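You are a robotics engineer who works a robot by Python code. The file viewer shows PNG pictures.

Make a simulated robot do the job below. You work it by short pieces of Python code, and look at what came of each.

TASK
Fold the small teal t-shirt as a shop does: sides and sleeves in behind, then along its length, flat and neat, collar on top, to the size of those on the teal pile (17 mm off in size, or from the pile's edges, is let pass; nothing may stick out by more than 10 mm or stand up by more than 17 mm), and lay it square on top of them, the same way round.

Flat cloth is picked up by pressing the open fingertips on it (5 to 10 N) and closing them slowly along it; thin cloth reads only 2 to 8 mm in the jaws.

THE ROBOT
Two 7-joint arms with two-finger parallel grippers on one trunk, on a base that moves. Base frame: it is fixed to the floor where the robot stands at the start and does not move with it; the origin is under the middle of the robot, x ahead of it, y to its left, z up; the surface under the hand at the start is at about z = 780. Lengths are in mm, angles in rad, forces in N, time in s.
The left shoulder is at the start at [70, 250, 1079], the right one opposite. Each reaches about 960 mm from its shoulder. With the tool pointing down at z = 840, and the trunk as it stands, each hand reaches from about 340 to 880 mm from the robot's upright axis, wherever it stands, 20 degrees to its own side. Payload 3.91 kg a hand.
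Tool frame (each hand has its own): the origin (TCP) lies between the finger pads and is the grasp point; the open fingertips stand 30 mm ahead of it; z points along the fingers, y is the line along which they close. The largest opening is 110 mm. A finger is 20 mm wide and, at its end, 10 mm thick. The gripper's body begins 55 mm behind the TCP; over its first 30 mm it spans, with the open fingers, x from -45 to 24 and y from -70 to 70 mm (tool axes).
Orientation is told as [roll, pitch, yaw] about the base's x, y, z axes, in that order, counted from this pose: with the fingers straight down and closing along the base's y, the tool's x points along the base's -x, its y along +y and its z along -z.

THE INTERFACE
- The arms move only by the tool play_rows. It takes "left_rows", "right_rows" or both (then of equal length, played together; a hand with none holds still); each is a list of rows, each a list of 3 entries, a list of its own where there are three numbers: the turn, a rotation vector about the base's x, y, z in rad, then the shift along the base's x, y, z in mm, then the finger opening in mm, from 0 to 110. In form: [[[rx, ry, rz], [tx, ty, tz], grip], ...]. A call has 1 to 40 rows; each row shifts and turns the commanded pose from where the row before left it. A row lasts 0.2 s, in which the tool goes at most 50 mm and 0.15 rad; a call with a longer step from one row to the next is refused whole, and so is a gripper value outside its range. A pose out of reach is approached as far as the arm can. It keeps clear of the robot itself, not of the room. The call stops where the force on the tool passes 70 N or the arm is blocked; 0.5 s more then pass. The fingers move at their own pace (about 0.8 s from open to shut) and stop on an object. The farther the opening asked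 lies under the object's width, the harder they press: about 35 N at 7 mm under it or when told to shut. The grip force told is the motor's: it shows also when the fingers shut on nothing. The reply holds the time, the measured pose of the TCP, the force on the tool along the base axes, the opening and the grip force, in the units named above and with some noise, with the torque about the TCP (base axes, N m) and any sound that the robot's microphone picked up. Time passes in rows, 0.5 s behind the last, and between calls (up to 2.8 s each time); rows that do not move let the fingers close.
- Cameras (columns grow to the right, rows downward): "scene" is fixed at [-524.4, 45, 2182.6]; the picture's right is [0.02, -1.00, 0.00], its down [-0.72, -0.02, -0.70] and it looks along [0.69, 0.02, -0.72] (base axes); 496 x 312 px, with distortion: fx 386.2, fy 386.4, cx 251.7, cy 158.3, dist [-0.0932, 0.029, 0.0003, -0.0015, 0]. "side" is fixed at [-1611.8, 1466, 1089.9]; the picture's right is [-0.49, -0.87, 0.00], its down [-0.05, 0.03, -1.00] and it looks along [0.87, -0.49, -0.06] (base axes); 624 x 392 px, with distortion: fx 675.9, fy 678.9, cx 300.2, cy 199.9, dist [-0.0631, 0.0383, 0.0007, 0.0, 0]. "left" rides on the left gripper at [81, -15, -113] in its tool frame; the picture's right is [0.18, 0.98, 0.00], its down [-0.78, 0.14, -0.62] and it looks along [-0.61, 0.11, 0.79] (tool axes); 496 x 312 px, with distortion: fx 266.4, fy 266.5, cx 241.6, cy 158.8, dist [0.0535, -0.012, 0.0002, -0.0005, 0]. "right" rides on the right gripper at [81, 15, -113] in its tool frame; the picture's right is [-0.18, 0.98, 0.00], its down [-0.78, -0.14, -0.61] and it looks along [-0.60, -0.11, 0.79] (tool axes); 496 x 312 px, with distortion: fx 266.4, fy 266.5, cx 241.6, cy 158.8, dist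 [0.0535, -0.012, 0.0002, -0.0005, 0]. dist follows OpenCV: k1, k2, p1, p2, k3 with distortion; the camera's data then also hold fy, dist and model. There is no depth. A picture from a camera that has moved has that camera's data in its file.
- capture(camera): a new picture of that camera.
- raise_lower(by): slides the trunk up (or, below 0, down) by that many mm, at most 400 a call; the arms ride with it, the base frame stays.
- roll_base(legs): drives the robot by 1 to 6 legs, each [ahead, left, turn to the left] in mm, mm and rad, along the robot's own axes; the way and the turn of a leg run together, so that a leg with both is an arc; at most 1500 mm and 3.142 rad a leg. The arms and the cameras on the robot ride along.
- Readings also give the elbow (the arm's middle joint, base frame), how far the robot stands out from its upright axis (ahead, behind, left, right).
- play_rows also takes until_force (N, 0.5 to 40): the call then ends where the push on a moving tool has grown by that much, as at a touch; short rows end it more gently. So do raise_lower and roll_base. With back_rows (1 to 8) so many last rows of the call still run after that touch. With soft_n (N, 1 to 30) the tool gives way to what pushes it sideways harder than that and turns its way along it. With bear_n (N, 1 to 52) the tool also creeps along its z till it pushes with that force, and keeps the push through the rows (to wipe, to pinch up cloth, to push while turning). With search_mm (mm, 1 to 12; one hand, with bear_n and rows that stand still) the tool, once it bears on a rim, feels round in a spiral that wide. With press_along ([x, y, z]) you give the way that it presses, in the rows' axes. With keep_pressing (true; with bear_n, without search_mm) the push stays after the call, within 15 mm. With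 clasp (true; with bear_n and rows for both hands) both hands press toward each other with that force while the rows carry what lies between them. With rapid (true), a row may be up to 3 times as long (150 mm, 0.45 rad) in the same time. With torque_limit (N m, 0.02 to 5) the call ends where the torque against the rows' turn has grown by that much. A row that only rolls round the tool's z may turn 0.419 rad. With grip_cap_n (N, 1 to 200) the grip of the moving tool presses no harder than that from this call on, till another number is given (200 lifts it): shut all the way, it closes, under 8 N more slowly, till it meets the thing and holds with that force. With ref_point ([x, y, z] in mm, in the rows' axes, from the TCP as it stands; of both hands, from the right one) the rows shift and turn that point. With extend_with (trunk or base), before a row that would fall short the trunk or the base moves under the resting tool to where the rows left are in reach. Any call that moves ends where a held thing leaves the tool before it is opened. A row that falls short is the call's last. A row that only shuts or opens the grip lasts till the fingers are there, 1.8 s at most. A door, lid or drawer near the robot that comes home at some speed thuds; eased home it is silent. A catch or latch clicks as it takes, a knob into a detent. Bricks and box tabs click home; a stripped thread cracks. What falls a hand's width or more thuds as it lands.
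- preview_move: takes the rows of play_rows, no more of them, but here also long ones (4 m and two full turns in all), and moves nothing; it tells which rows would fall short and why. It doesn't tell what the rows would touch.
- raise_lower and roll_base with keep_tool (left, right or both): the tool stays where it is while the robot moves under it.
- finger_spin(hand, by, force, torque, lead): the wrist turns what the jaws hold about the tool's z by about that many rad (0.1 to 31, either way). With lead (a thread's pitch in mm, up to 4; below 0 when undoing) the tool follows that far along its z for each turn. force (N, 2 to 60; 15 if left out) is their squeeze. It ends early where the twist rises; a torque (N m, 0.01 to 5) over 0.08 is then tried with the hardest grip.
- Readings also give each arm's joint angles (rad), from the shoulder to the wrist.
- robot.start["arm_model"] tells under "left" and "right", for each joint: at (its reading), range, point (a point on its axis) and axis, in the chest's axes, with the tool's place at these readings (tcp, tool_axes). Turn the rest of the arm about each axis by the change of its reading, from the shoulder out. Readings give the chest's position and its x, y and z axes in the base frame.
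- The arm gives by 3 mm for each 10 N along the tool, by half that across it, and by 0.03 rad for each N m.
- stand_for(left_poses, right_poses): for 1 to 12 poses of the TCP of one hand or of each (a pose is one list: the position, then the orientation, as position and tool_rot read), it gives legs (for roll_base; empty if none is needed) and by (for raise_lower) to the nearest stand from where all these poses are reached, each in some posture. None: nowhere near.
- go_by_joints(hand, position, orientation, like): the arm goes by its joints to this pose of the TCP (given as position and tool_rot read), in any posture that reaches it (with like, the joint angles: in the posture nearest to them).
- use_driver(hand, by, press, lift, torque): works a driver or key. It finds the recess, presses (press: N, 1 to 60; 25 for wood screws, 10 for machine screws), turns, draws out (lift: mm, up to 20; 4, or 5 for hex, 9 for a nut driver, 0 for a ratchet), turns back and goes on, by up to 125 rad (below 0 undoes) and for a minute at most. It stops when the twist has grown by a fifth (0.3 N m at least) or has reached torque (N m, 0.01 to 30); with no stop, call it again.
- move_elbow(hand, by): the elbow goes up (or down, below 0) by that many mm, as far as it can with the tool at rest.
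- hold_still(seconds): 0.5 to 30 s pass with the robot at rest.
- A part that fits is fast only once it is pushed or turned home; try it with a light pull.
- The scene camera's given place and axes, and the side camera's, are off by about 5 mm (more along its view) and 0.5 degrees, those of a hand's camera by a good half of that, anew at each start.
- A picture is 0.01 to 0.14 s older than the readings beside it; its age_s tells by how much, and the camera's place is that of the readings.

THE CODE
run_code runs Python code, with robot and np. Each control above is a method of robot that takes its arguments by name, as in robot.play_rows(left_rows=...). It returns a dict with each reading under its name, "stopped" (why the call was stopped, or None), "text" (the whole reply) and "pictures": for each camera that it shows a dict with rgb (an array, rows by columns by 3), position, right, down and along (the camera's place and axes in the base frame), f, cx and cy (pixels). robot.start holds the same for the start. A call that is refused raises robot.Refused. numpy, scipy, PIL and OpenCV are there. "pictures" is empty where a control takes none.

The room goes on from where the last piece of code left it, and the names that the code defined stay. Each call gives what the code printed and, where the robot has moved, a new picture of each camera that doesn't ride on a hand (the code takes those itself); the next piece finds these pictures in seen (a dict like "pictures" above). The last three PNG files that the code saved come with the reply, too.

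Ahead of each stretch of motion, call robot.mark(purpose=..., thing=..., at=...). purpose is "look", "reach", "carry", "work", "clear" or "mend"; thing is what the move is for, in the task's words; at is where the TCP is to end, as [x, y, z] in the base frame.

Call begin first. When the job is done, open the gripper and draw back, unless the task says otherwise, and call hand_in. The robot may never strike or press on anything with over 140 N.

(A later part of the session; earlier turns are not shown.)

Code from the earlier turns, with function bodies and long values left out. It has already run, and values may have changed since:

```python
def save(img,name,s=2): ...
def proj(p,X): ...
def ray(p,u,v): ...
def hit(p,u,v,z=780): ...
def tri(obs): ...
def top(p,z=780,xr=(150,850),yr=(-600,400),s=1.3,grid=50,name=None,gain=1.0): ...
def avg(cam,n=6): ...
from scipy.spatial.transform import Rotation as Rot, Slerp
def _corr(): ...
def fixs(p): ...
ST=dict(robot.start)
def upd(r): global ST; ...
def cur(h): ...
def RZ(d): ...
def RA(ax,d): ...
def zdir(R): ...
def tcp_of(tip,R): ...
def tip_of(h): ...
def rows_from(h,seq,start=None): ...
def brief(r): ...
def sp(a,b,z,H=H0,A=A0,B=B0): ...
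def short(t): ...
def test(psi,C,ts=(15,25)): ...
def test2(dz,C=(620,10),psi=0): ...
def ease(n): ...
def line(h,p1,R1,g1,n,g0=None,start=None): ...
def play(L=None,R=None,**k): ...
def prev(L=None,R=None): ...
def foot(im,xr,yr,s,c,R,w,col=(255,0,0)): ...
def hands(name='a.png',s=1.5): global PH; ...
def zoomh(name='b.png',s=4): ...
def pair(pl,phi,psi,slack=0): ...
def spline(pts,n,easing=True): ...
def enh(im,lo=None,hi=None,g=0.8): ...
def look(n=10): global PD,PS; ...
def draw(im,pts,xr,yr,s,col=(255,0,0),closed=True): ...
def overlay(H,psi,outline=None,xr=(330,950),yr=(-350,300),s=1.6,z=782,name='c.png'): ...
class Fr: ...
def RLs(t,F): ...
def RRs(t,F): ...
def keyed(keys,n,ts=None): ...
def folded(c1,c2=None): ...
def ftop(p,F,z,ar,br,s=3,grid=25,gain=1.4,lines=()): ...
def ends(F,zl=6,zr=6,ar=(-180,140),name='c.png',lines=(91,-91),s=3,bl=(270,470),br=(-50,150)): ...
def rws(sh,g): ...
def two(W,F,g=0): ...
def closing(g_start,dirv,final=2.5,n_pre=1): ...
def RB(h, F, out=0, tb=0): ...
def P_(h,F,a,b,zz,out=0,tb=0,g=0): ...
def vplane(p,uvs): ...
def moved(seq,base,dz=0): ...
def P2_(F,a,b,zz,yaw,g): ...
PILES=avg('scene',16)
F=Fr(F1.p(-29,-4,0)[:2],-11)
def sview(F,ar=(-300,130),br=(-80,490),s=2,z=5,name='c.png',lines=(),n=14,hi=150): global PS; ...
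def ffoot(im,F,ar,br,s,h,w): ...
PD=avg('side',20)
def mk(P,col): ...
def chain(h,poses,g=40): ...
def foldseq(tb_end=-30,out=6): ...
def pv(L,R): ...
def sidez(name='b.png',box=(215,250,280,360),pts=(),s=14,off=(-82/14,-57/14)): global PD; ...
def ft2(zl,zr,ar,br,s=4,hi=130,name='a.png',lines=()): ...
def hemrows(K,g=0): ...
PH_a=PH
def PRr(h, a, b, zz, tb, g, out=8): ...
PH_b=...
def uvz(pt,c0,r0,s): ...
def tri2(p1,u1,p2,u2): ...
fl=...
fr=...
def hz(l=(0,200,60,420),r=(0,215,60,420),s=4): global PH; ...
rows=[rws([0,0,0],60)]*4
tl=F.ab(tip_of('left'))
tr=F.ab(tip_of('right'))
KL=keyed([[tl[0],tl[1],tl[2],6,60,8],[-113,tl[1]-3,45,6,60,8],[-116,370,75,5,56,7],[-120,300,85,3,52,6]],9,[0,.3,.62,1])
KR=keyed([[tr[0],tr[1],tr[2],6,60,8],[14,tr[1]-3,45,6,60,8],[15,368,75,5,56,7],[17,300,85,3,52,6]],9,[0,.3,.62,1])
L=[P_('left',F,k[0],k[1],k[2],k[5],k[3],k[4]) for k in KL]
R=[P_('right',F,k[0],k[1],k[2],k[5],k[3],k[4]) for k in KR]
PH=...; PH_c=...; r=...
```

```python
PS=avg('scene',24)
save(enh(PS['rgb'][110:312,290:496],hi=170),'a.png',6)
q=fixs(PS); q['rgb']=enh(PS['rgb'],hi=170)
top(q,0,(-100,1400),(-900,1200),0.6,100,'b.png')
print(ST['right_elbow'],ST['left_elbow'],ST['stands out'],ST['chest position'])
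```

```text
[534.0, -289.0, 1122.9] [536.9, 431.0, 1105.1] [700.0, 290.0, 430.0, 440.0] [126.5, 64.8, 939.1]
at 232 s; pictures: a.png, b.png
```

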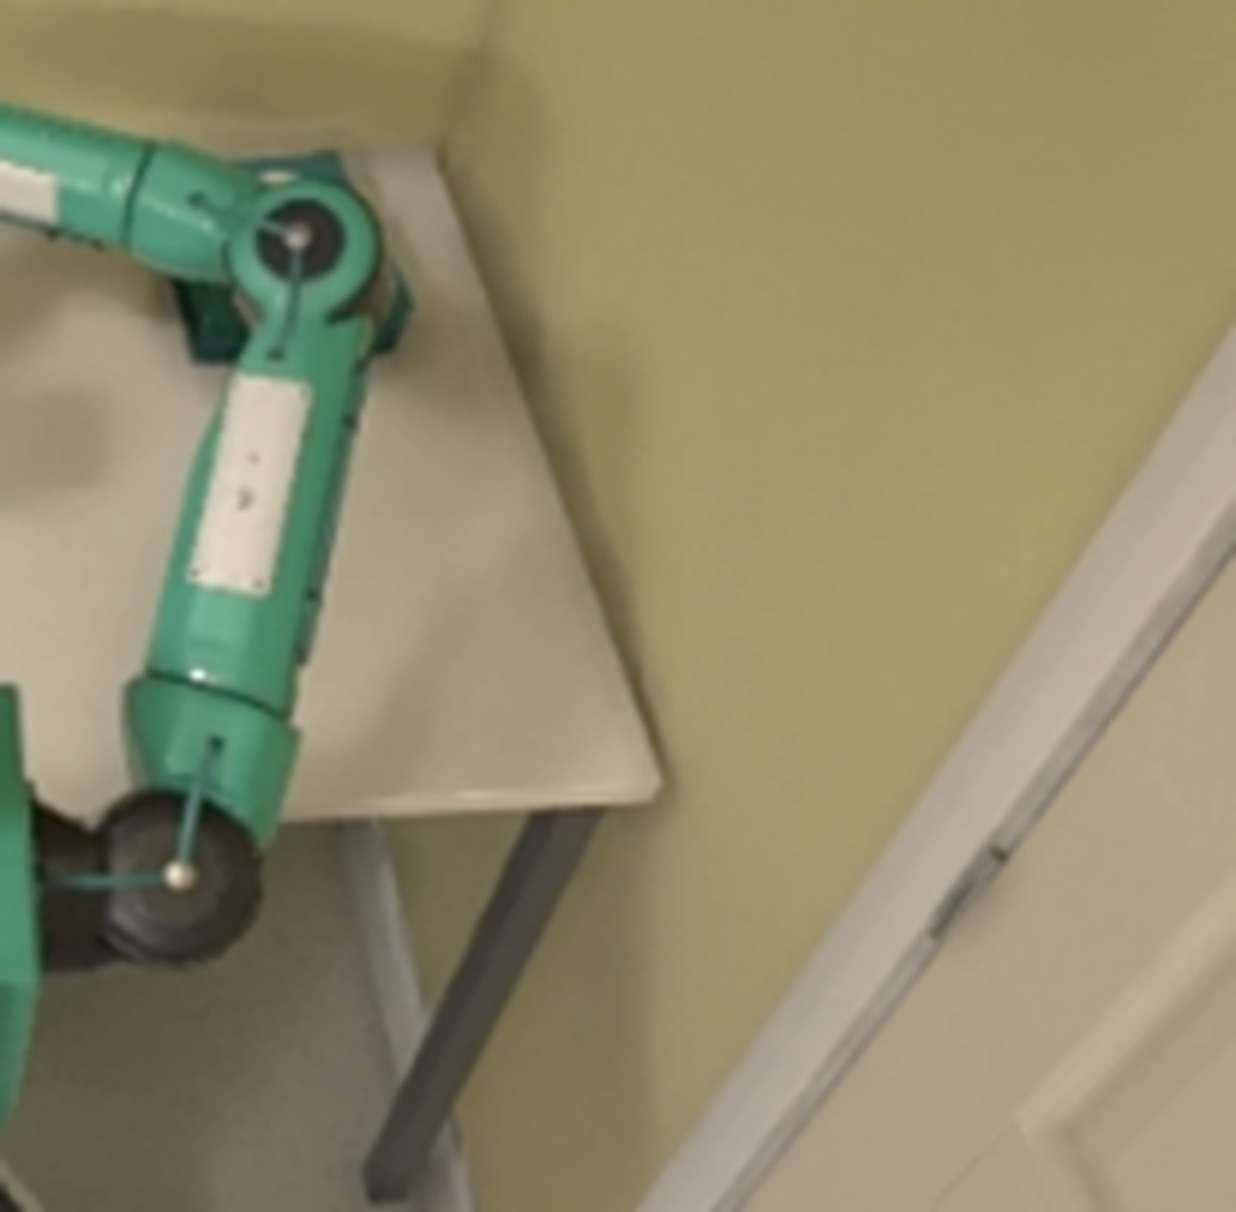

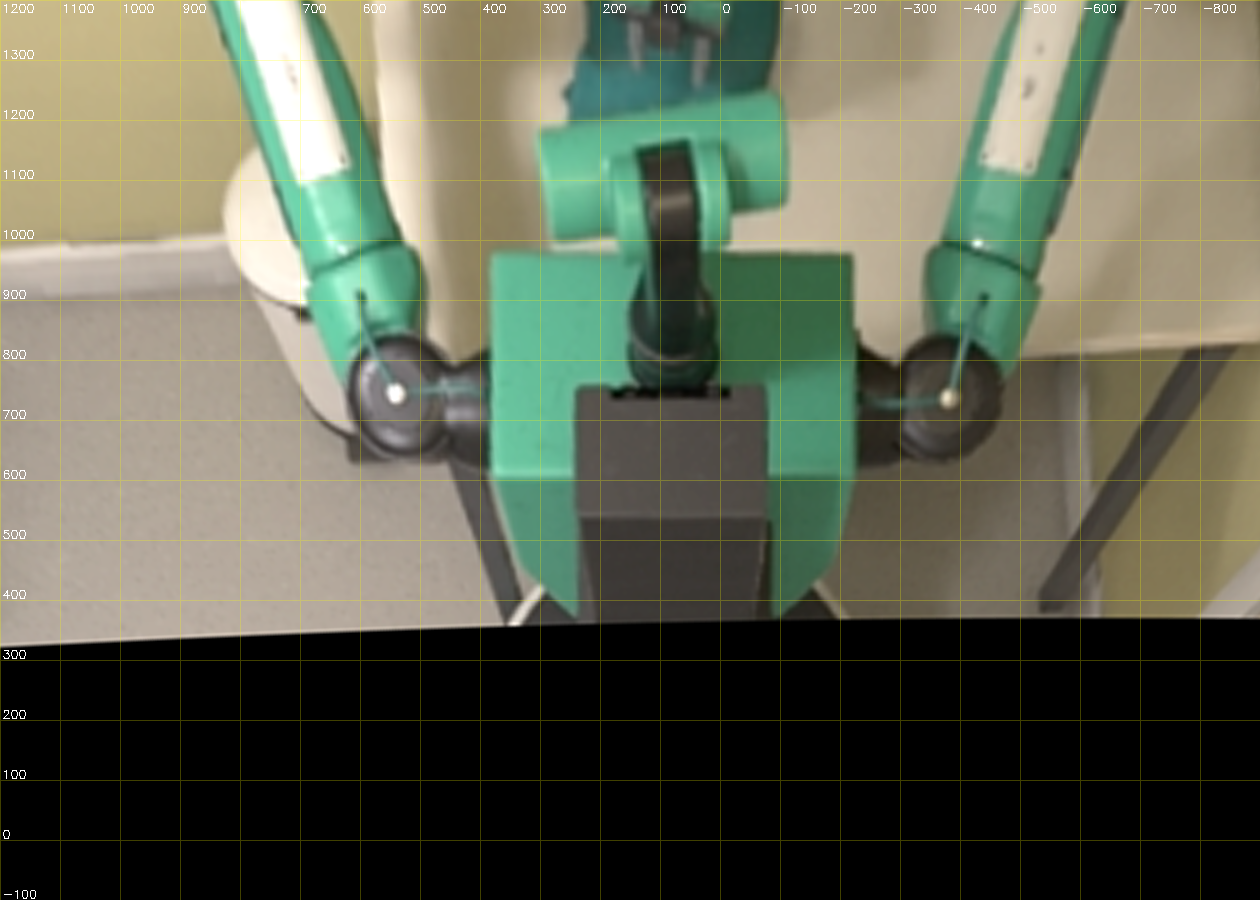

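```python
AM=robot.start['arm_model']
def fk(h,q):
    m=AM[h]; Rr=np.eye(3); t=np.zeros(3); pts=[];axs=[]
    for i in range(7):
        p=np.array(m['point'][i]); ax=np.array(m['axis'][i]); ax=ax/np.linalg.norm(ax)
        pts.append(Rr@p+t); axs.append(Rr@ax)
        Ri=Rot.from_rotvec(ax*(q[i]-m['at'][i])).as_matrix()
        t=Rr@(p-Ri@p)+t; Rr=Rr@Ri
    return Rr@np.array(m['tcp'])+t, Rot.from_matrix(Rr@np.array(m['tool_axes']).T), np.array(pts), np.array(axs)
cp=np.array(ST['chest position']); CA=np.array(ST['chest axes']).T
for h in ['left','right']:
    q=np.array(ST[h+'_joint angles']); p,S,pts,axs=fk(h,q)
    print(h,q,(CA@p+cp).round(1),ST[h+'_position'],(Rot.from_matrix(CA)*S).as_euler('xyz').round(3),ST[h+'_tool_rot'],(CA@pts[3]+cp).round(),ST[h+'_elbow'])
r=robot.preview_move(right_rows=[rws([0,0,5],50)]); print({k:v for k,v in r.items() if k!='pictures'})
```

```text
left [ 2.021  0.34  -1.641  1.977 -1.265  1.534  1.414] [567.   69.7 892.6] [571.2, 70.0, 891.2] [-3.073 -0.107 -0.197] [-0.066, 0.105, 2.944] [ 537.  430. 1105.] [536.9, 431.0, 1105.1]
right [ 2.084  0.312 -1.929  1.51  -0.948  1.403  1.25 ] [706.2  42.9 893.7] [710.7, 43.0, 891.1] [-3.074  0.105 -0.187] [-0.067, -0.11, 2.955] [ 534. -289. 1123.] [534.0, -289.0, 1122.9]
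{'stopped': None, 'text': 'every row is in reach', 'every row is in reach': ''}
at 232 s; pictures: scene, side
```

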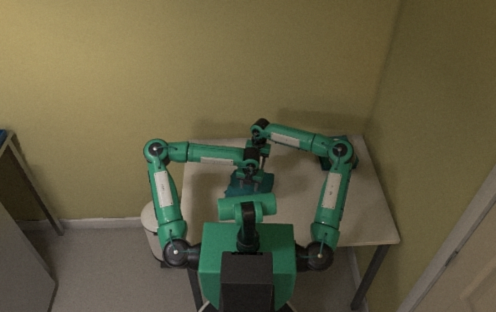

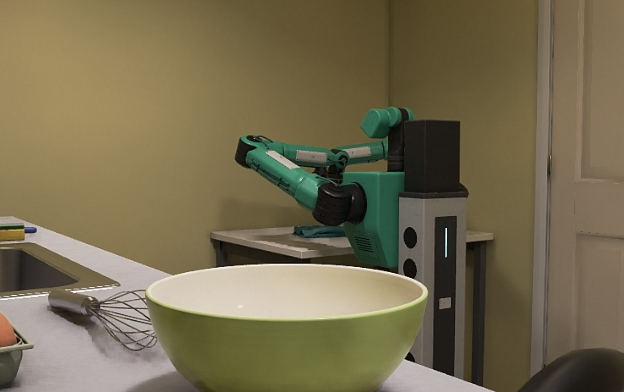

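```python
R0=Rot.from_matrix(np.diag([-1.,1,-1]))
def step_ik(h,q,p,S,it=6,W=None):
    rng=np.array(AM[h]['range']); q=q.copy()
    for _ in range(it):
        pp,SS,pts,axs=fk(h,q)
        e=np.r_[(p-pp)/1000,(S*R0*SS.inv()).as_rotvec()]
        J=np.vstack([np.cross(axs,(pp-pts)/1000).T,axs.T])
        w=np.ones(7) if W is None else W
        dq=w*(J.T@np.linalg.solve((J*w)@J.T+1e-6*np.eye(6),e)); q=np.clip(q+np.clip(dq,-.2,.2),rng[:,0],rng[:,1])
    pp,SS,pts,axs=fk(h,q)
    return q,np.linalg.norm(p-pp),pts
def track(h,q,way,n=12,W=None):
    # way: list of (tcp,Rot,(bx,by,heading_deg,chest_z)) in the base frame
    out=[]; pp,SS,_,_=fk(h,q); SS=SS*R0.inv()
    for p,S,b in way:
        Rb=RZ(b[2]); o=np.array([b[0],b[1],b[3]])+Rb.apply([5,0,0])
        pl=Rb.inv().apply(np.array(p,float)-o)-np.array([4.3,0,-2]); Sl=Rb.inv()*S; rv=(Sl*SS.inv()).as_rotvec()
        for s in np.linspace(0,1,n+1)[1:]:
            q,err,pts=step_ik(h,q,pp+(pl-pp)*s,Rot.from_rotvec(rv*s)*SS,W=W)
        pp,SS=pl,Sl; out.append((q.round(2),round(err,1),(Rb.apply(pts[3])+o).round()))
    return out,q
E=lambda r,p,y: Rot.from_euler('xyz',[r,p,y],degrees=True)
q0=np.array([2.11,0.693,-1.902,1.742,-1.173,1.531,-0.401])
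way=[((658.4,-232.9,879.8),E(0,-6,169.6),(-1,3.7,0,939)),((662.8,-230.5,879),E(0,-6,169.6),(121.5,66,0,939)),((659.3,-231.1,851.6),E(0,-6,169.6),(121.5,66,0,939)),((717.6,87.5,858.2),E(15,-6,167.5),(121.5,66,0,939)),((710.7,43,891.1),E(-3.8,-6.3,169.3),(121.5,66,0,939))]
o,q=track('right',q0,way)
for x in o: print(x)
print('seen',(374,-451,1107),(405,-481,1106),(409,-484,1097),ST['right_elbow'],ST['right_joint angles'])
```

```text
(array([ 2.1 ,  0.57, -2.11,  1.39, -1.01,  1.52,  0.84]), np.float64(0.0), array([ 372., -449., 1107.]))
(array([ 2.27,  0.88, -2.17,  1.82, -1.07,  1.51,  0.96]), np.float64(0.0), array([ 404., -481., 1105.]))
(array([ 2.24,  0.89, -2.19,  1.85, -1.11,  1.47,  0.97]), np.float64(0.0), array([ 406., -485., 1096.]))
(array([ 2.07,  0.02, -2.06,  1.27, -0.92,  1.6 ,  1.25]), np.float64(0.0), array([ 548., -174., 1123.]))
(array([ 2.11,  0.3 , -1.97,  1.5 , -0.91,  1.38,  1.22]), np.float64(0.0), array([ 529., -284., 1132.]))
seen (374, -451, 1107) (405, -481, 1106) (409, -484, 1097) [534.0, -289.0, 1122.9] [2.084, 0.312, -1.929, 1.51, -0.948, 1.403, 1.25]
at 232 s; pictures: none, as the robot has not moved
```

```python
G=Fr(np.array([754.,-380,780]) if len(F.H)==3 else (754,-380),-81.8); print(F.H,G.H,G.A,G.B)
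wall=lambda x: -605+0.07*(x-370)
def raise_elbow(h,q,by):
    pp,SS,pts,_=fk(h,q); z0=pts[3][2]; SS=SS*R0.inv(); rng=np.array(AM[h]['range'])
    for _ in range(400):
        p_,_,pts,axs=fk(h,q)
        if pts[3][2]-z0>=by: break
        J=np.vstack([np.cross(axs,(p_-pts)/1000).T,axs.T]); n=np.linalg.svd(J)[2][-1]
        d=fk(h,q+1e-3*n)[2][3][2]-pts[3][2]; q2=q+0.01*n*np.sign(d)
        if np.any(q2<rng[:,0]+.05) or np.any(q2>rng[:,1]-.05) or abs(d)<1e-3: break
        q,_,_=step_ik(h,q2,pp,SS,2)
    return q, fk(h,q)[2][3][2]-z0
B0=(121.5,66,0,939)
def simul(stand,by=0,tb0=0,tb1=22,verbose=False):
    res={}
    for h,aF,aG,out in (('left',-124,-68,13),('right',14,68,-2)):
        q=np.array(ST[h+'_joint angles'])
        way=[P_(h,F,aF,218,5,out,4)[:2]+(B0,),P_(h,F,aF,330,130,out,0)[:2]+(B0,),P_(h,F,aF,380,215,out,0)[:2]+(B0,)]
        o,q=track(h,q,way,6)
        if h=='right' and by: q,got=raise_elbow(h,q,by)
        pts=[(-25,245,tb0),(5,220,tb0),(60,170,tb0+(tb1-tb0)*.3),(125,115,tb0+(tb1-tb0)*.65),(188,55,tb1),(220,50,tb1+6)]
        way=[P_(h,G,aG,b,zz_,out,tb)[:2]+(stand,) for b,zz_,tb in pts]
        o,q=track(h,q,way,8); res[h]=o
    cl=[int(x[2][1]-85-wall(x[2][0])) for x in res['right']]
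    print(stand,by,'clear',cl,'errL',[float(x[1]) for x in res['left'] if x[1]>.5],'errR',[float(x[1]) for x in res['right'] if x[1]>.5],'elbow q L/R',res['left'][-1][0][3],res['right'][-1][0][3])
    if verbose:
        for h in res:
            for x in res[h]: print(h,x)
for stand in [(250,66,0,1040),(250,40,-15,1040),(220,60,-25,1040),(280,30,-25,1040),(200,66,-15,1040)]:
    for by in (0,60,120):
        simul(stand,by)
```

```text
[ 634.23360333 -246.69139422  780.        ] [ 754. -380.  780.  780.] [ 0.14262893 -0.98977623  0.        ] [0.98977623 0.14262893 0.        ]
Traceback (most recent call last):
  File "code94", line 32, in <module>
    simul(stand,by)
    ~~~~~^^^^^^^^^^
  File "code94", line 23, in simul
    way=[P_(h,G,aG,b,zz_,out,tb)[:2]+(stand,) for b,zz_,tb in pts]
         ~~^^^^^^^^^^^^^^^^^^^^^
  File "code37", line 8, in P_
    S=RB(h,F,out,tb); return (tcp_of(F.p(a,b,zz),S),S,g)
                                     ~~~^^^^^^^^
  File "code20", line 4, in p
    def p(s,a,b,z): return s.H+a*s.A+b*s.B+np.array([0,0,z])
                           ~~~^~~~~~
ValueError: operands could not be broadcast together with shapes (4,) (3,)
at 232 s; pictures: none, as the robot has not moved
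```

```python
G=Fr((754,-380),-81.8); print(G.H)
for stand in [(250,66,0,1040),(250,40,-15,1040),(220,60,-25,1040),(280,30,-25,1040),(200,66,-15,1040)]:
    for by in (0,60,120):
        simul(stand,by)
```

```text
[ 754. -380.  780.]
(250, 66, 0, 1040) 0 clear [-42, -36, -31, -23, -9, -4] errL [97.6, 97.2, 99.3, 113.7, 141.6, 128.2] errR [] elbow q L/R 0.56 1.45
(250, 66, 0, 1040) 60 clear [-34, -26, -22, -13, 0, 4] errL [97.6, 97.2, 99.3, 113.7, 141.6, 128.2] errR [0.8] elbow q L/R 0.56 1.45
(250, 66, 0, 1040) 120 clear [-34, -26, -22, -13, 0, 4] errL [97.6, 97.2, 99.3, 113.7, 141.6, 128.2] errR [0.8] elbow q L/R 0.56 1.45
(250, 40, -15, 1040) 0 clear [-24, -17, -14, -6, 6, 12] errL [] errR [] elbow q L/R 1.02 1.23
(250, 40, -15, 1040) 60 clear [20, 24, 24, 29, 37, 41] errL [] errR [3.4] elbow q L/R 1.02 1.23
(250, 40, -15, 1040) 120 clear [20, 24, 24, 29, 37, 41] errL [] errR [3.4] elbow q L/R 1.02 1.23
(220, 60, -25, 1040) 0 clear [36, 45, 49, 61, 82, 93] errL [] errR [] elbow q L/R 1.08 0.75
(220, 60, -25, 1040) 60 clear [98, 101, 100, 103, 114, 119] errL [] errR [2.6] elbow q L/R 1.08 0.75
(220, 60, -25, 1040) 120 clear [98, 101, 100, 103, 114, 119] errL [] errR [2.6] elbow q L/R 1.08 0.75
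(280, 30, -25, 1040) 0 clear [-13, -6, -5, 0, 12, 18] errL [] errR [] elbow q L/R 1.38 1.16
(280, 30, -25, 1040) 60 clear [58, 59, 55, 55, 60, 62] errL [] errR [4.7] elbow q L/R 1.38 1.16
(280, 30, -25, 1040) 120 clear [58, 59, 55, 55, 60, 62] errL [] errR [4.8] elbow q L/R 1.38 1.16
(200, 66, -15, 1040) 0 clear [18, 27, 32, 43, 61, 69] errL [] errR [] elbow q L/R 0.63 0.92
(200, 66, -15, 1040) 60 clear [62, 68, 68, 74, 86, 91] errL [] errR [2.2] elbow q L/R 0.63 0.92
(200, 66, -15, 1040) 120 clear [62, 68, 68, 74, 86, 91] errL [] errR [2.2] elbow q L/R 0.63 0.92
at 232 s; pictures: none, as the robot has not moved
```

```python
q=fixs(PILES)
save(np.hstack([enh(PILES['rgb'][225:312,160:260],hi=140),enh(PS['rgb'][225:312,160:260],hi=140)]),'a.png',7.5)
save(enh(PD['rgb'][215:392,200:520],hi=200),'b.png',4)
```

```text
at 232 s; pictures: a.png, b.png
```

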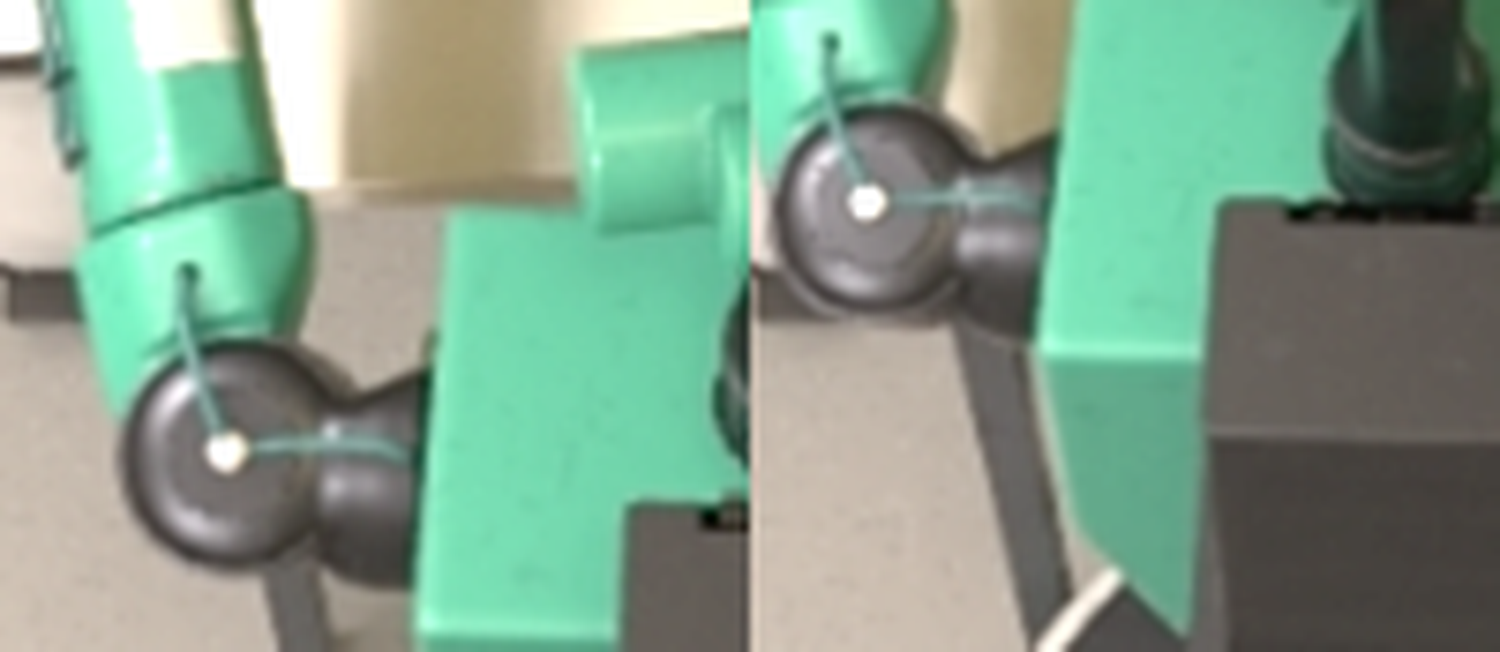

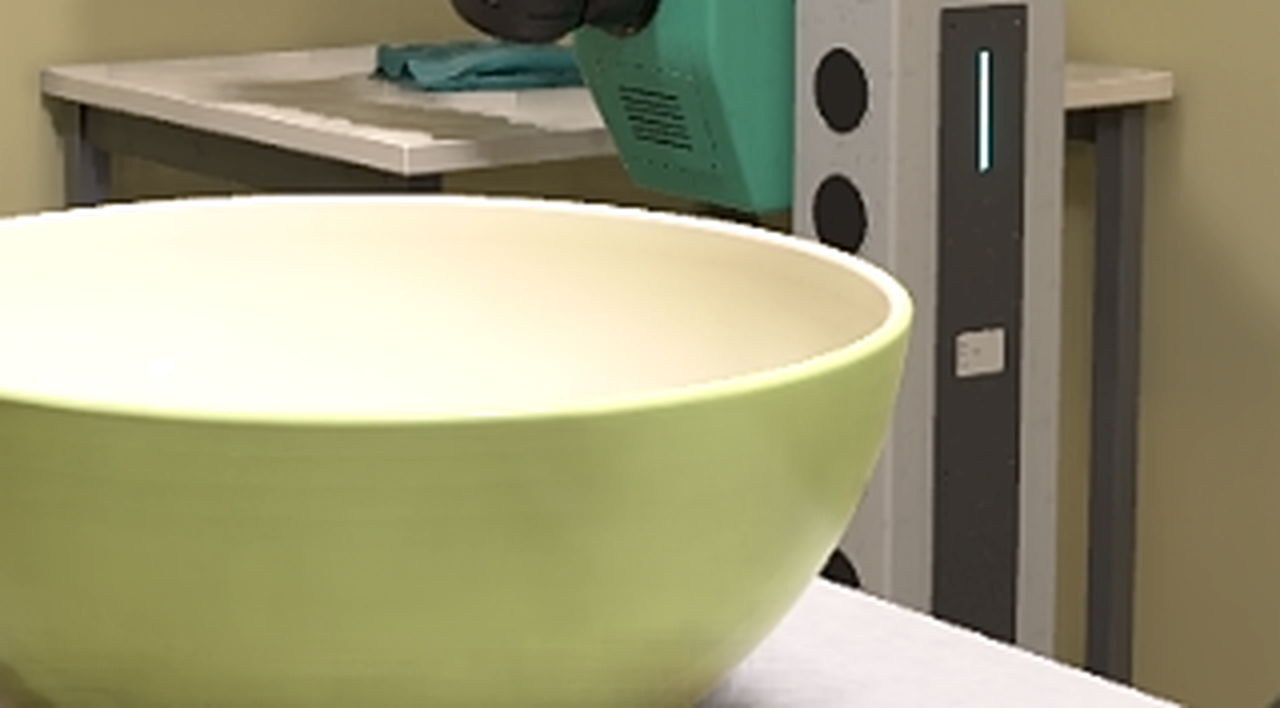

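```python
q=fixs(PILES)
print('near edge',hit(q,*uvz((310,188),160,225,7.5),780),hit(q,*uvz((560,178),160,225,7.5),780))
q=fixs(PS)
print('near right',hit(q,*uvz((660,785),290,110,6),780),hit(q,*uvz((290,808),290,110,6),780),'far right',hit(q,*uvz((435,152),290,110,6),780))
print('right foot',hit(q,*uvz((368,1198),290,110,6),0),hit(q,*uvz((403,1198),290,110,6),0))
off=np.array([-82/14,-57/14])
for nm,pt in [('corner',(408,146)),('leg l',(385,185)),('leg r',(443,185)),('far left',(42,70)),('near right',(1172,72))]:
    u=np.array(uvz(pt,200,215,4))-off; d=ray(PD,*u); 
    print(nm,[ (np.array(PD['position'])+d*(x-PD['position'][0])/d[0]).round() for x in (290,330,970)])
for zz_ in (0,100,200,300): print('leg edges',zz_,hit(q,*uvz((1030-750,640),160,225,7.5),zz_).round(),hit(q,*uvz((1072-750,590),160,225,7.5),zz_).round(),'rim',hit(q,*uvz((1035-750,648),160,225,7.5),zz_).round(),hit(q,*uvz((1112-750,568),160,225,7.5),zz_).round())
```

```text
near edge [303.09808019 258.74944354 780.        ] [312.93426161 121.48329042 780.        ]
near right [ 360.9653672  -582.10111016  780.        ] [ 339.88190436 -312.63405908  780.        ] far right [1024.56965466 -538.38629899  780.        ]
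right foot [ 383.88926076 -532.02865879    0.        ] [ 383.94658543 -566.32425167    0.        ]
corner [array([290., 362., 777.]), array([330., 339., 770.]), array([970., -33., 665.])]
leg l [array([290., 384., 746.]), array([330., 361., 739.]), array([970.,  -3., 624.])]
leg r [array([290., 329., 742.]), array([330., 305., 735.]), array([970., -78., 618.])]
far left [array([290., 683., 857.]), array([330., 667., 852.]), array([970., 404., 774.])]
near right [array([ 290., -505.,  788.]), array([ 330., -546.,  782.]), array([  970., -1210.,   680.])]
leg edges 0 [366. 359.   0.] [407. 331.   0.] rim [360. 355.   0.] [426. 302.   0.]
leg edges 100 [325. 345. 100.] [364. 318. 100.] rim [319. 341. 100.] [382. 290. 100.]
leg edges 200 [284. 330. 200.] [322. 305. 200.] rim [279. 326. 200.] [339. 278. 200.]
leg edges 300 [244. 316. 300.] [279. 292. 300.] rim [238. 312. 300.] [295. 266. 300.]
at 232 s; pictures: none, as the robot has not moved
```

```python
def simul(stand,by=0,tb0=0,tb1=22,bl=370,verbose=False):
    res={}
    for h,aF,aG,out in (('left',-124,-68,13),('right',14,68,-2)):
        q=np.array(ST[h+'_joint angles'])
        way=[P_(h,F,aF,218,5,out,4)[:2]+(B0,),P_(h,F,aF,bl,245-(stand[3]-939),out,0)[:2]+(B0,)]
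        o,q=track(h,q,way,6)
        if h=='right' and by: q,got=raise_elbow(h,q,by)
        Rb=RZ(stand[2]); o0=np.array([stand[0],stand[1],stand[3]]); pp,SS,pts,_=fk(h,q)
        ride=(q.round(2),0.,(Rb.apply(pts[3]+[5,0,0])+o0).round()); tcp=(Rb.apply(pp+[9,0,0])+o0).round()
        pts=[(-25,245,tb0),(5,220,tb0),(60,170,tb0+(tb1-tb0)*.3),(125,115,tb0+(tb1-tb0)*.65),(188,55,tb1),(220,50,tb1+6)]
        way=[P_(h,G,aG,b,zz_,out,tb)[:2]+(stand,) for b,zz_,tb in pts]
        o,q=track(h,q,way,8); res[h]=[ride]+o
    cl=[int(x[2][1]-88-wall(x[2][0])) for x in res['right']]
    print(stand,by,'leg',int(np.hypot(stand[0]-323,stand[1]-303)-288),'clear',cl,'errL',[float(x[1]) for x in res['left'] if x[1]>.5],'errR',[float(x[1]) for x in res['right'] if x[1]>.5],'elbow q L/R',res['left'][-1][0][3],res['right'][-1][0][3],'ride tcpR',tcp)
    if verbose:
        for h in res:
            for x in res[h]: print(h,x)
for x0,y0 in [(150,40),(170,25),(200,5),(230,-10)]:
    for hd in (-20,-27,-34,-41):
        simul((x0,y0,hd,1050))
```

```text
(150, 40, -20, 1050) 0 leg 26 clear [155, 37, 50, 60, 82, 128, 171] errL [] errR [] elbow q L/R 0.67 0.16 ride tcpR [ 726. -119. 1057.]
(150, 40, -27, 1050) 0 leg 26 clear [126, 64, 81, 96, 136, 85, 371] errL [] errR [681.6, 1119.8] elbow q L/R 0.91 0.03 ride tcpR [ 703. -188. 1057.]
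(150, 40, -34, 1050) 0 leg 26 clear [104, 99, 125, 163, 209, 209, 209] errL [] errR [49.0, 102.0, 118.1] elbow q L/R 1.1 0.09 ride tcpR [ 671. -253. 1057.]
(150, 40, -41, 1050) 0 leg 26 clear [89, 153, 164, 213, 213, 213, 213] errL [] errR [124.6, 69.0, 127.3, 192.0, 212.8] elbow q L/R 1.26 0.03 ride tcpR [ 631. -315. 1057.]
(170, 25, -20, 1050) 0 leg 29 clear [138, 14, 25, 33, 50, 80, 94] errL [] errR [] elbow q L/R 0.87 0.6 ride tcpR [ 746. -134. 1057.]
(170, 25, -27, 1050) 0 leg 29 clear [110, 39, 53, 63, 87, 150, 174] errL [] errR [857.5] elbow q L/R 1.06 1.23 ride tcpR [ 723. -203. 1057.]
(170, 25, -34, 1050) 0 leg 29 clear [88, 69, 87, 104, 170, 153, 154] errL [] errR [86.6, 108.6] elbow q L/R 1.23 0.23 ride tcpR [ 691. -268. 1057.]
(170, 25, -41, 1050) 0 leg 29 clear [73, 108, 138, 193, 194, 195, 196] errL [] errR [135.8, 60.2, 128.8, 131.6] elbow q L/R 1.37 0.03 ride tcpR [ 651. -330. 1057.]
(200, 5, -20, 1050) 0 leg 34 clear [116, -16, -6, -1, 11, 33, 41] errL [] errR [] elbow q L/R 1.09 0.88 ride tcpR [ 776. -154. 1057.]
(200, 5, -27, 1050) 0 leg 34 clear [88, 7, 17, 24, 41, 68, 83] errL [] errR [] elbow q L/R 1.25 0.62 ride tcpR [ 753. -223. 1057.]
(200, 5, -34, 1050) 0 leg 34 clear [66, 33, 46, 56, 79, 136, 329] errL [] errR [758.9] elbow q L/R 1.39 0.03 ride tcpR [ 721. -288. 1057.]
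(200, 5, -41, 1050) 0 leg 34 clear [51, 64, 81, 97, 150, 174, 174] errL [] errR [85.0, 84.0] elbow q L/R 1.52 0.03 ride tcpR [ 681. -350. 1057.]
(230, -10, -20, 1050) 0 leg 38 clear [99, -40, -32, -28, -17, 0, 5] errL [] errR [] elbow q L/R 1.25 1.08 ride tcpR [ 806. -169. 1057.]
(230, -10, -27, 1050) 0 leg 38 clear [71, -18, -9, -4, 7, 27, 35] errL [] errR [] elbow q L/R 1.39 0.89 ride tcpR [ 783. -238. 1057.]
(230, -10, -34, 1050) 0 leg 38 clear [48, 5, 15, 21, 37, 64, 79] errL [] errR [] elbow q L/R 1.53 0.63 ride tcpR [ 751. -303. 1057.]
(230, -10, -41, 1050) 0 leg 38 clear [33, 33, 45, 54, 76, 131, 138] errL [] errR [27.4] elbow q L/R 1.65 0.23 ride tcpR [ 711. -365. 1057.]
at 232 s; pictures: none, as the robot has not moved
```

```python
ST1=(165,28,-24,1040)
simul(ST1,tb0=-5,tb1=24)
def rel(seq,stand):
    # poses as they would be seen from the present stand if the robot stood at 'stand'
    bx,by,hd=ST['robot x, y, heading']; Rc=RZ(np.rad2deg(hd)); Rs=RZ(stand[2]).inv(); dz=stand[3]-ST['chest position'][2]
    return [(Rc.apply(Rs.apply(np.array(p)-[stand[0],stand[1],0]))+[bx,by,-dz],Rc*Rs*S,g) for p,S,g in seq]
pts=[(-25,245,-5),(5,220,-5),(60,170,4),(125,115,14),(188,55,24),(215,50,28)]
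L=[P_('left',F,-124,370,140,13,0,40)]+rel([P_('left',G,-68,b,zz_,13,tb,40) for b,zz_,tb in pts],ST1)
R=[P_('right',F,14,370,140,-2,0,40)]+rel([P_('right',G,68,b,zz_,-2,tb,40) for b,zz_,tb in pts],ST1)
print(pv(L,R))
robot.mark(purpose='reach',thing='fold of the small teal t-shirt',at=P_('left',F,-125,218,5,9,4,42)[0].round().tolist())
pl=P_('left',F,-125,219,48,9,4,42); pr=P_('right',F,16,219,48,2,4,42)
L=line('left',pl[0],pl[1],42,5); R=line('right',pr[0],pr[1],42,5)
if prev(L,R):
    r=play(L,R); hands('a.png'); PH={c:avg(c,6) for c in ['left','right']}; PH_d=PH
    ft2(14,14,(-170,80),(160,340),s=3.6,name='b.png'); sview(F,(-200,100),(120,470),s=3,name='c.png')
```

```text
(165, 28, -24, 1040) 0 leg 29 clear [127, 49, 64, 68, 81, 109, 135] errL [] errR [] elbow q L/R 0.98 0.36 ride tcpR [ 729. -170. 1057.]
OK
every row is in reach
stopped: None clock 233.3
left [548.2, -9.2, 857.5] [ -4.1   8.7 168.3] F [0.1, 0.2, -0.3] w 41.1 gf 0.0
right [691.5, -37.8, 857.2] [ -3.9  -1.8 169.2] F [0.0, 0.4, 0.3] w 43.7 gf 0.1
at 233 s; pictures: scene, side, a.png, b.png, c.png
```

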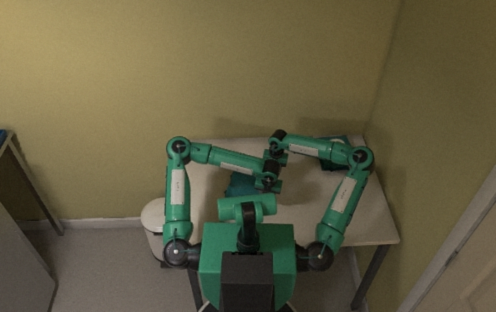

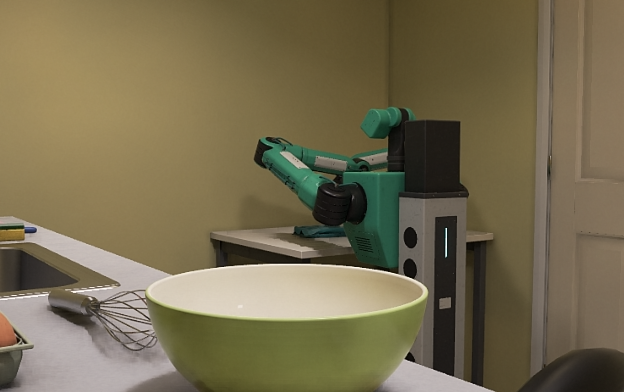

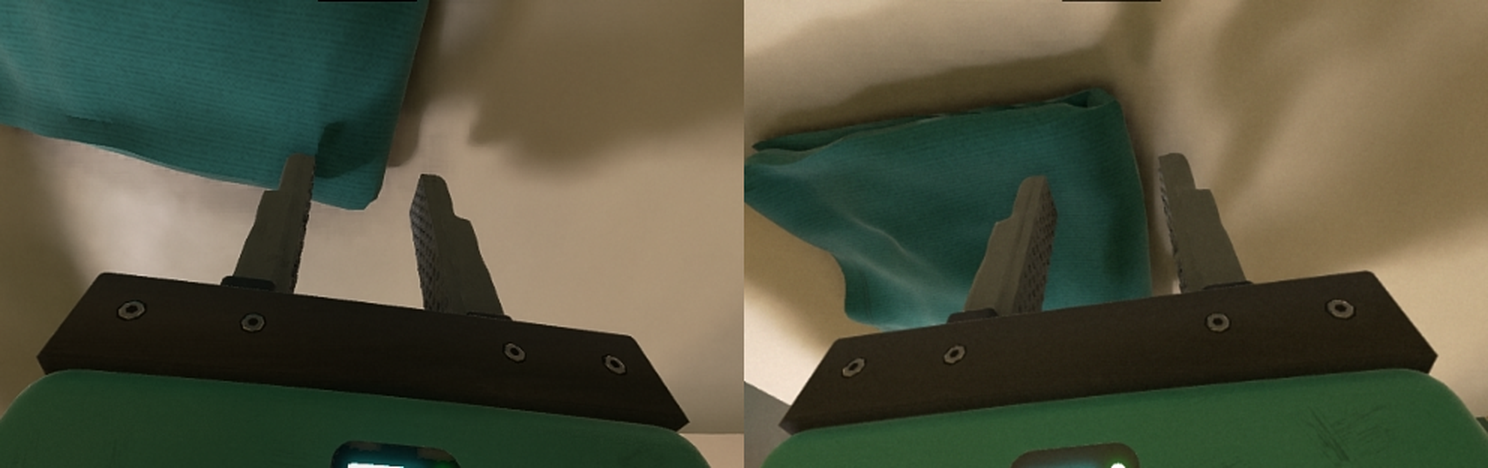

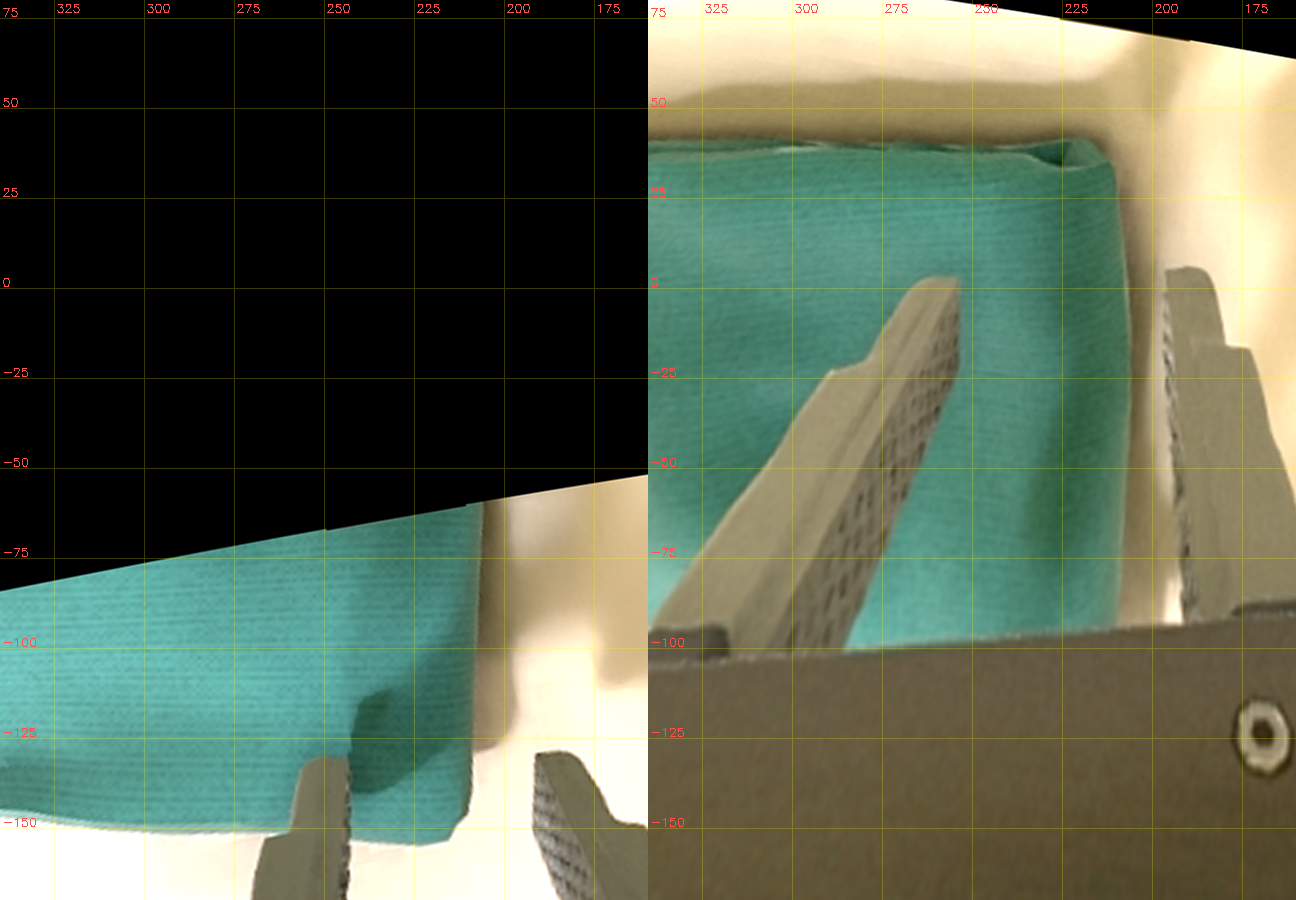

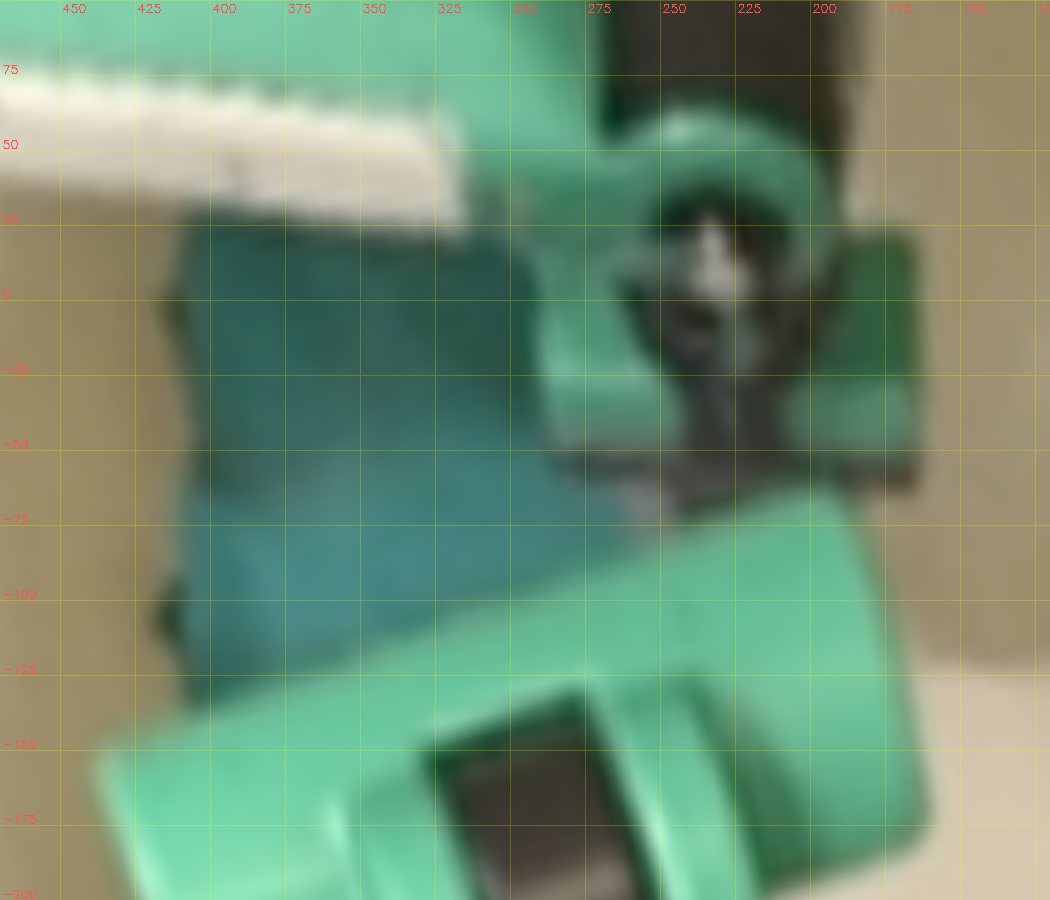

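```python
print('near fold corner',tri2(PH_c['left'],uvz((508,215),0,0,1.5),PH_d['left'],uvz((362,209),0,0,1.5)))
print('far fold corner',tri2(PH_c['right'],uvz((1305-744,32),0,0,1.5),PH_d['right'],uvz((1113-744,93),0,0,1.5)))
pl=P_('left',F,-125,219,9,9,4,42); pr=P_('right',F,16,219,8,2,4,42)
L=line('left',pl[0],pl[1],42,6,g0=42); R=line('right',pr[0],pr[1],42,6,g0=42)
r=play(L,R)
hands('a.png')
```

```text
near fold corner (array([-146.1,  216.7,   29.6]), 0.1)
far fold corner (array([ 39.3, 211.9,  21.2]), 1.3)
stopped: None clock 235.0
left [547.5, -9.4, 819.4] [ -4.2   9.2 168.3] F [0.2, 0.1, 1.2] w 41.1 gf 0.3
right [692.7, -36.6, 818.5] [ -3.9  -1.8 169.2] F [0.1, 0.2, 0.9] w 43.7 gf 0.0
at 235 s; pictures: scene, side, a.png
```

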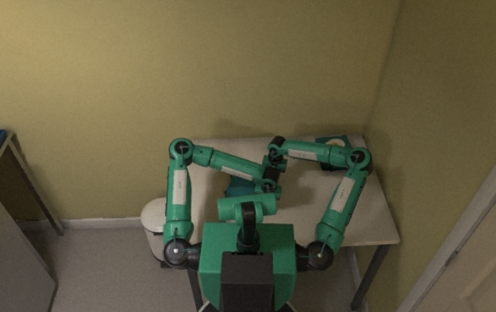

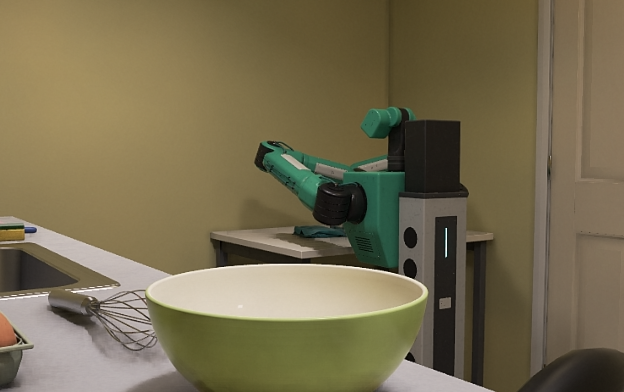

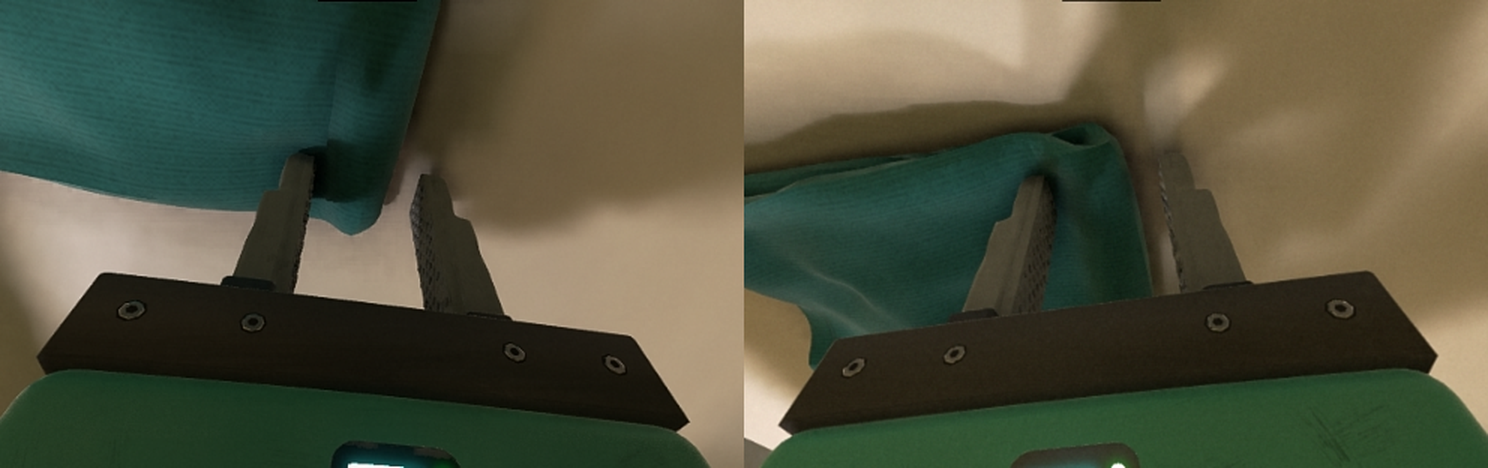

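```python
gs=[42,42,42,38,34,30,26,22,18,15,12,0,0,0]
rows=[];g0=42
for g in gs:
    d=0.5*(g0-max(g,10)); g0=max(g,10); rows.append(rws(F.B*d*0.9,g))
r=upd(robot.play_rows(left_rows=rows,right_rows=rows,bear_n=5)); brief(r)
print([ (h,F.ab(tip_of(h))) for h in ['left','right']])
hands('a.png'); PH={c:avg(c,6) for c in ['left','right']}
save(np.hstack([enh(PH['left']['rgb'][30:200,160:340],hi=100),enh(PH['right']['rgb'][30:200,150:330],hi=100)]),'b.png',4)
```

```text
stopped: None clock 242.9
left [550.4, 4.5, 818.1] [ -3.8   9.3 168.5] F [0.0, -2.5, 5.0] w 7.8 gf 16.5
right [694.8, -23.0, 813.8] [ -4.1  -1.9 169.2] F [-1.3, -1.8, 4.6] w 7.0 gf 14.9
[('left', array([-125.4,  232.5,    8.6])), ('right', array([ 15.8, 233.3,   3.9]))]
at 243 s; pictures: scene, side, a.png, b.png
```

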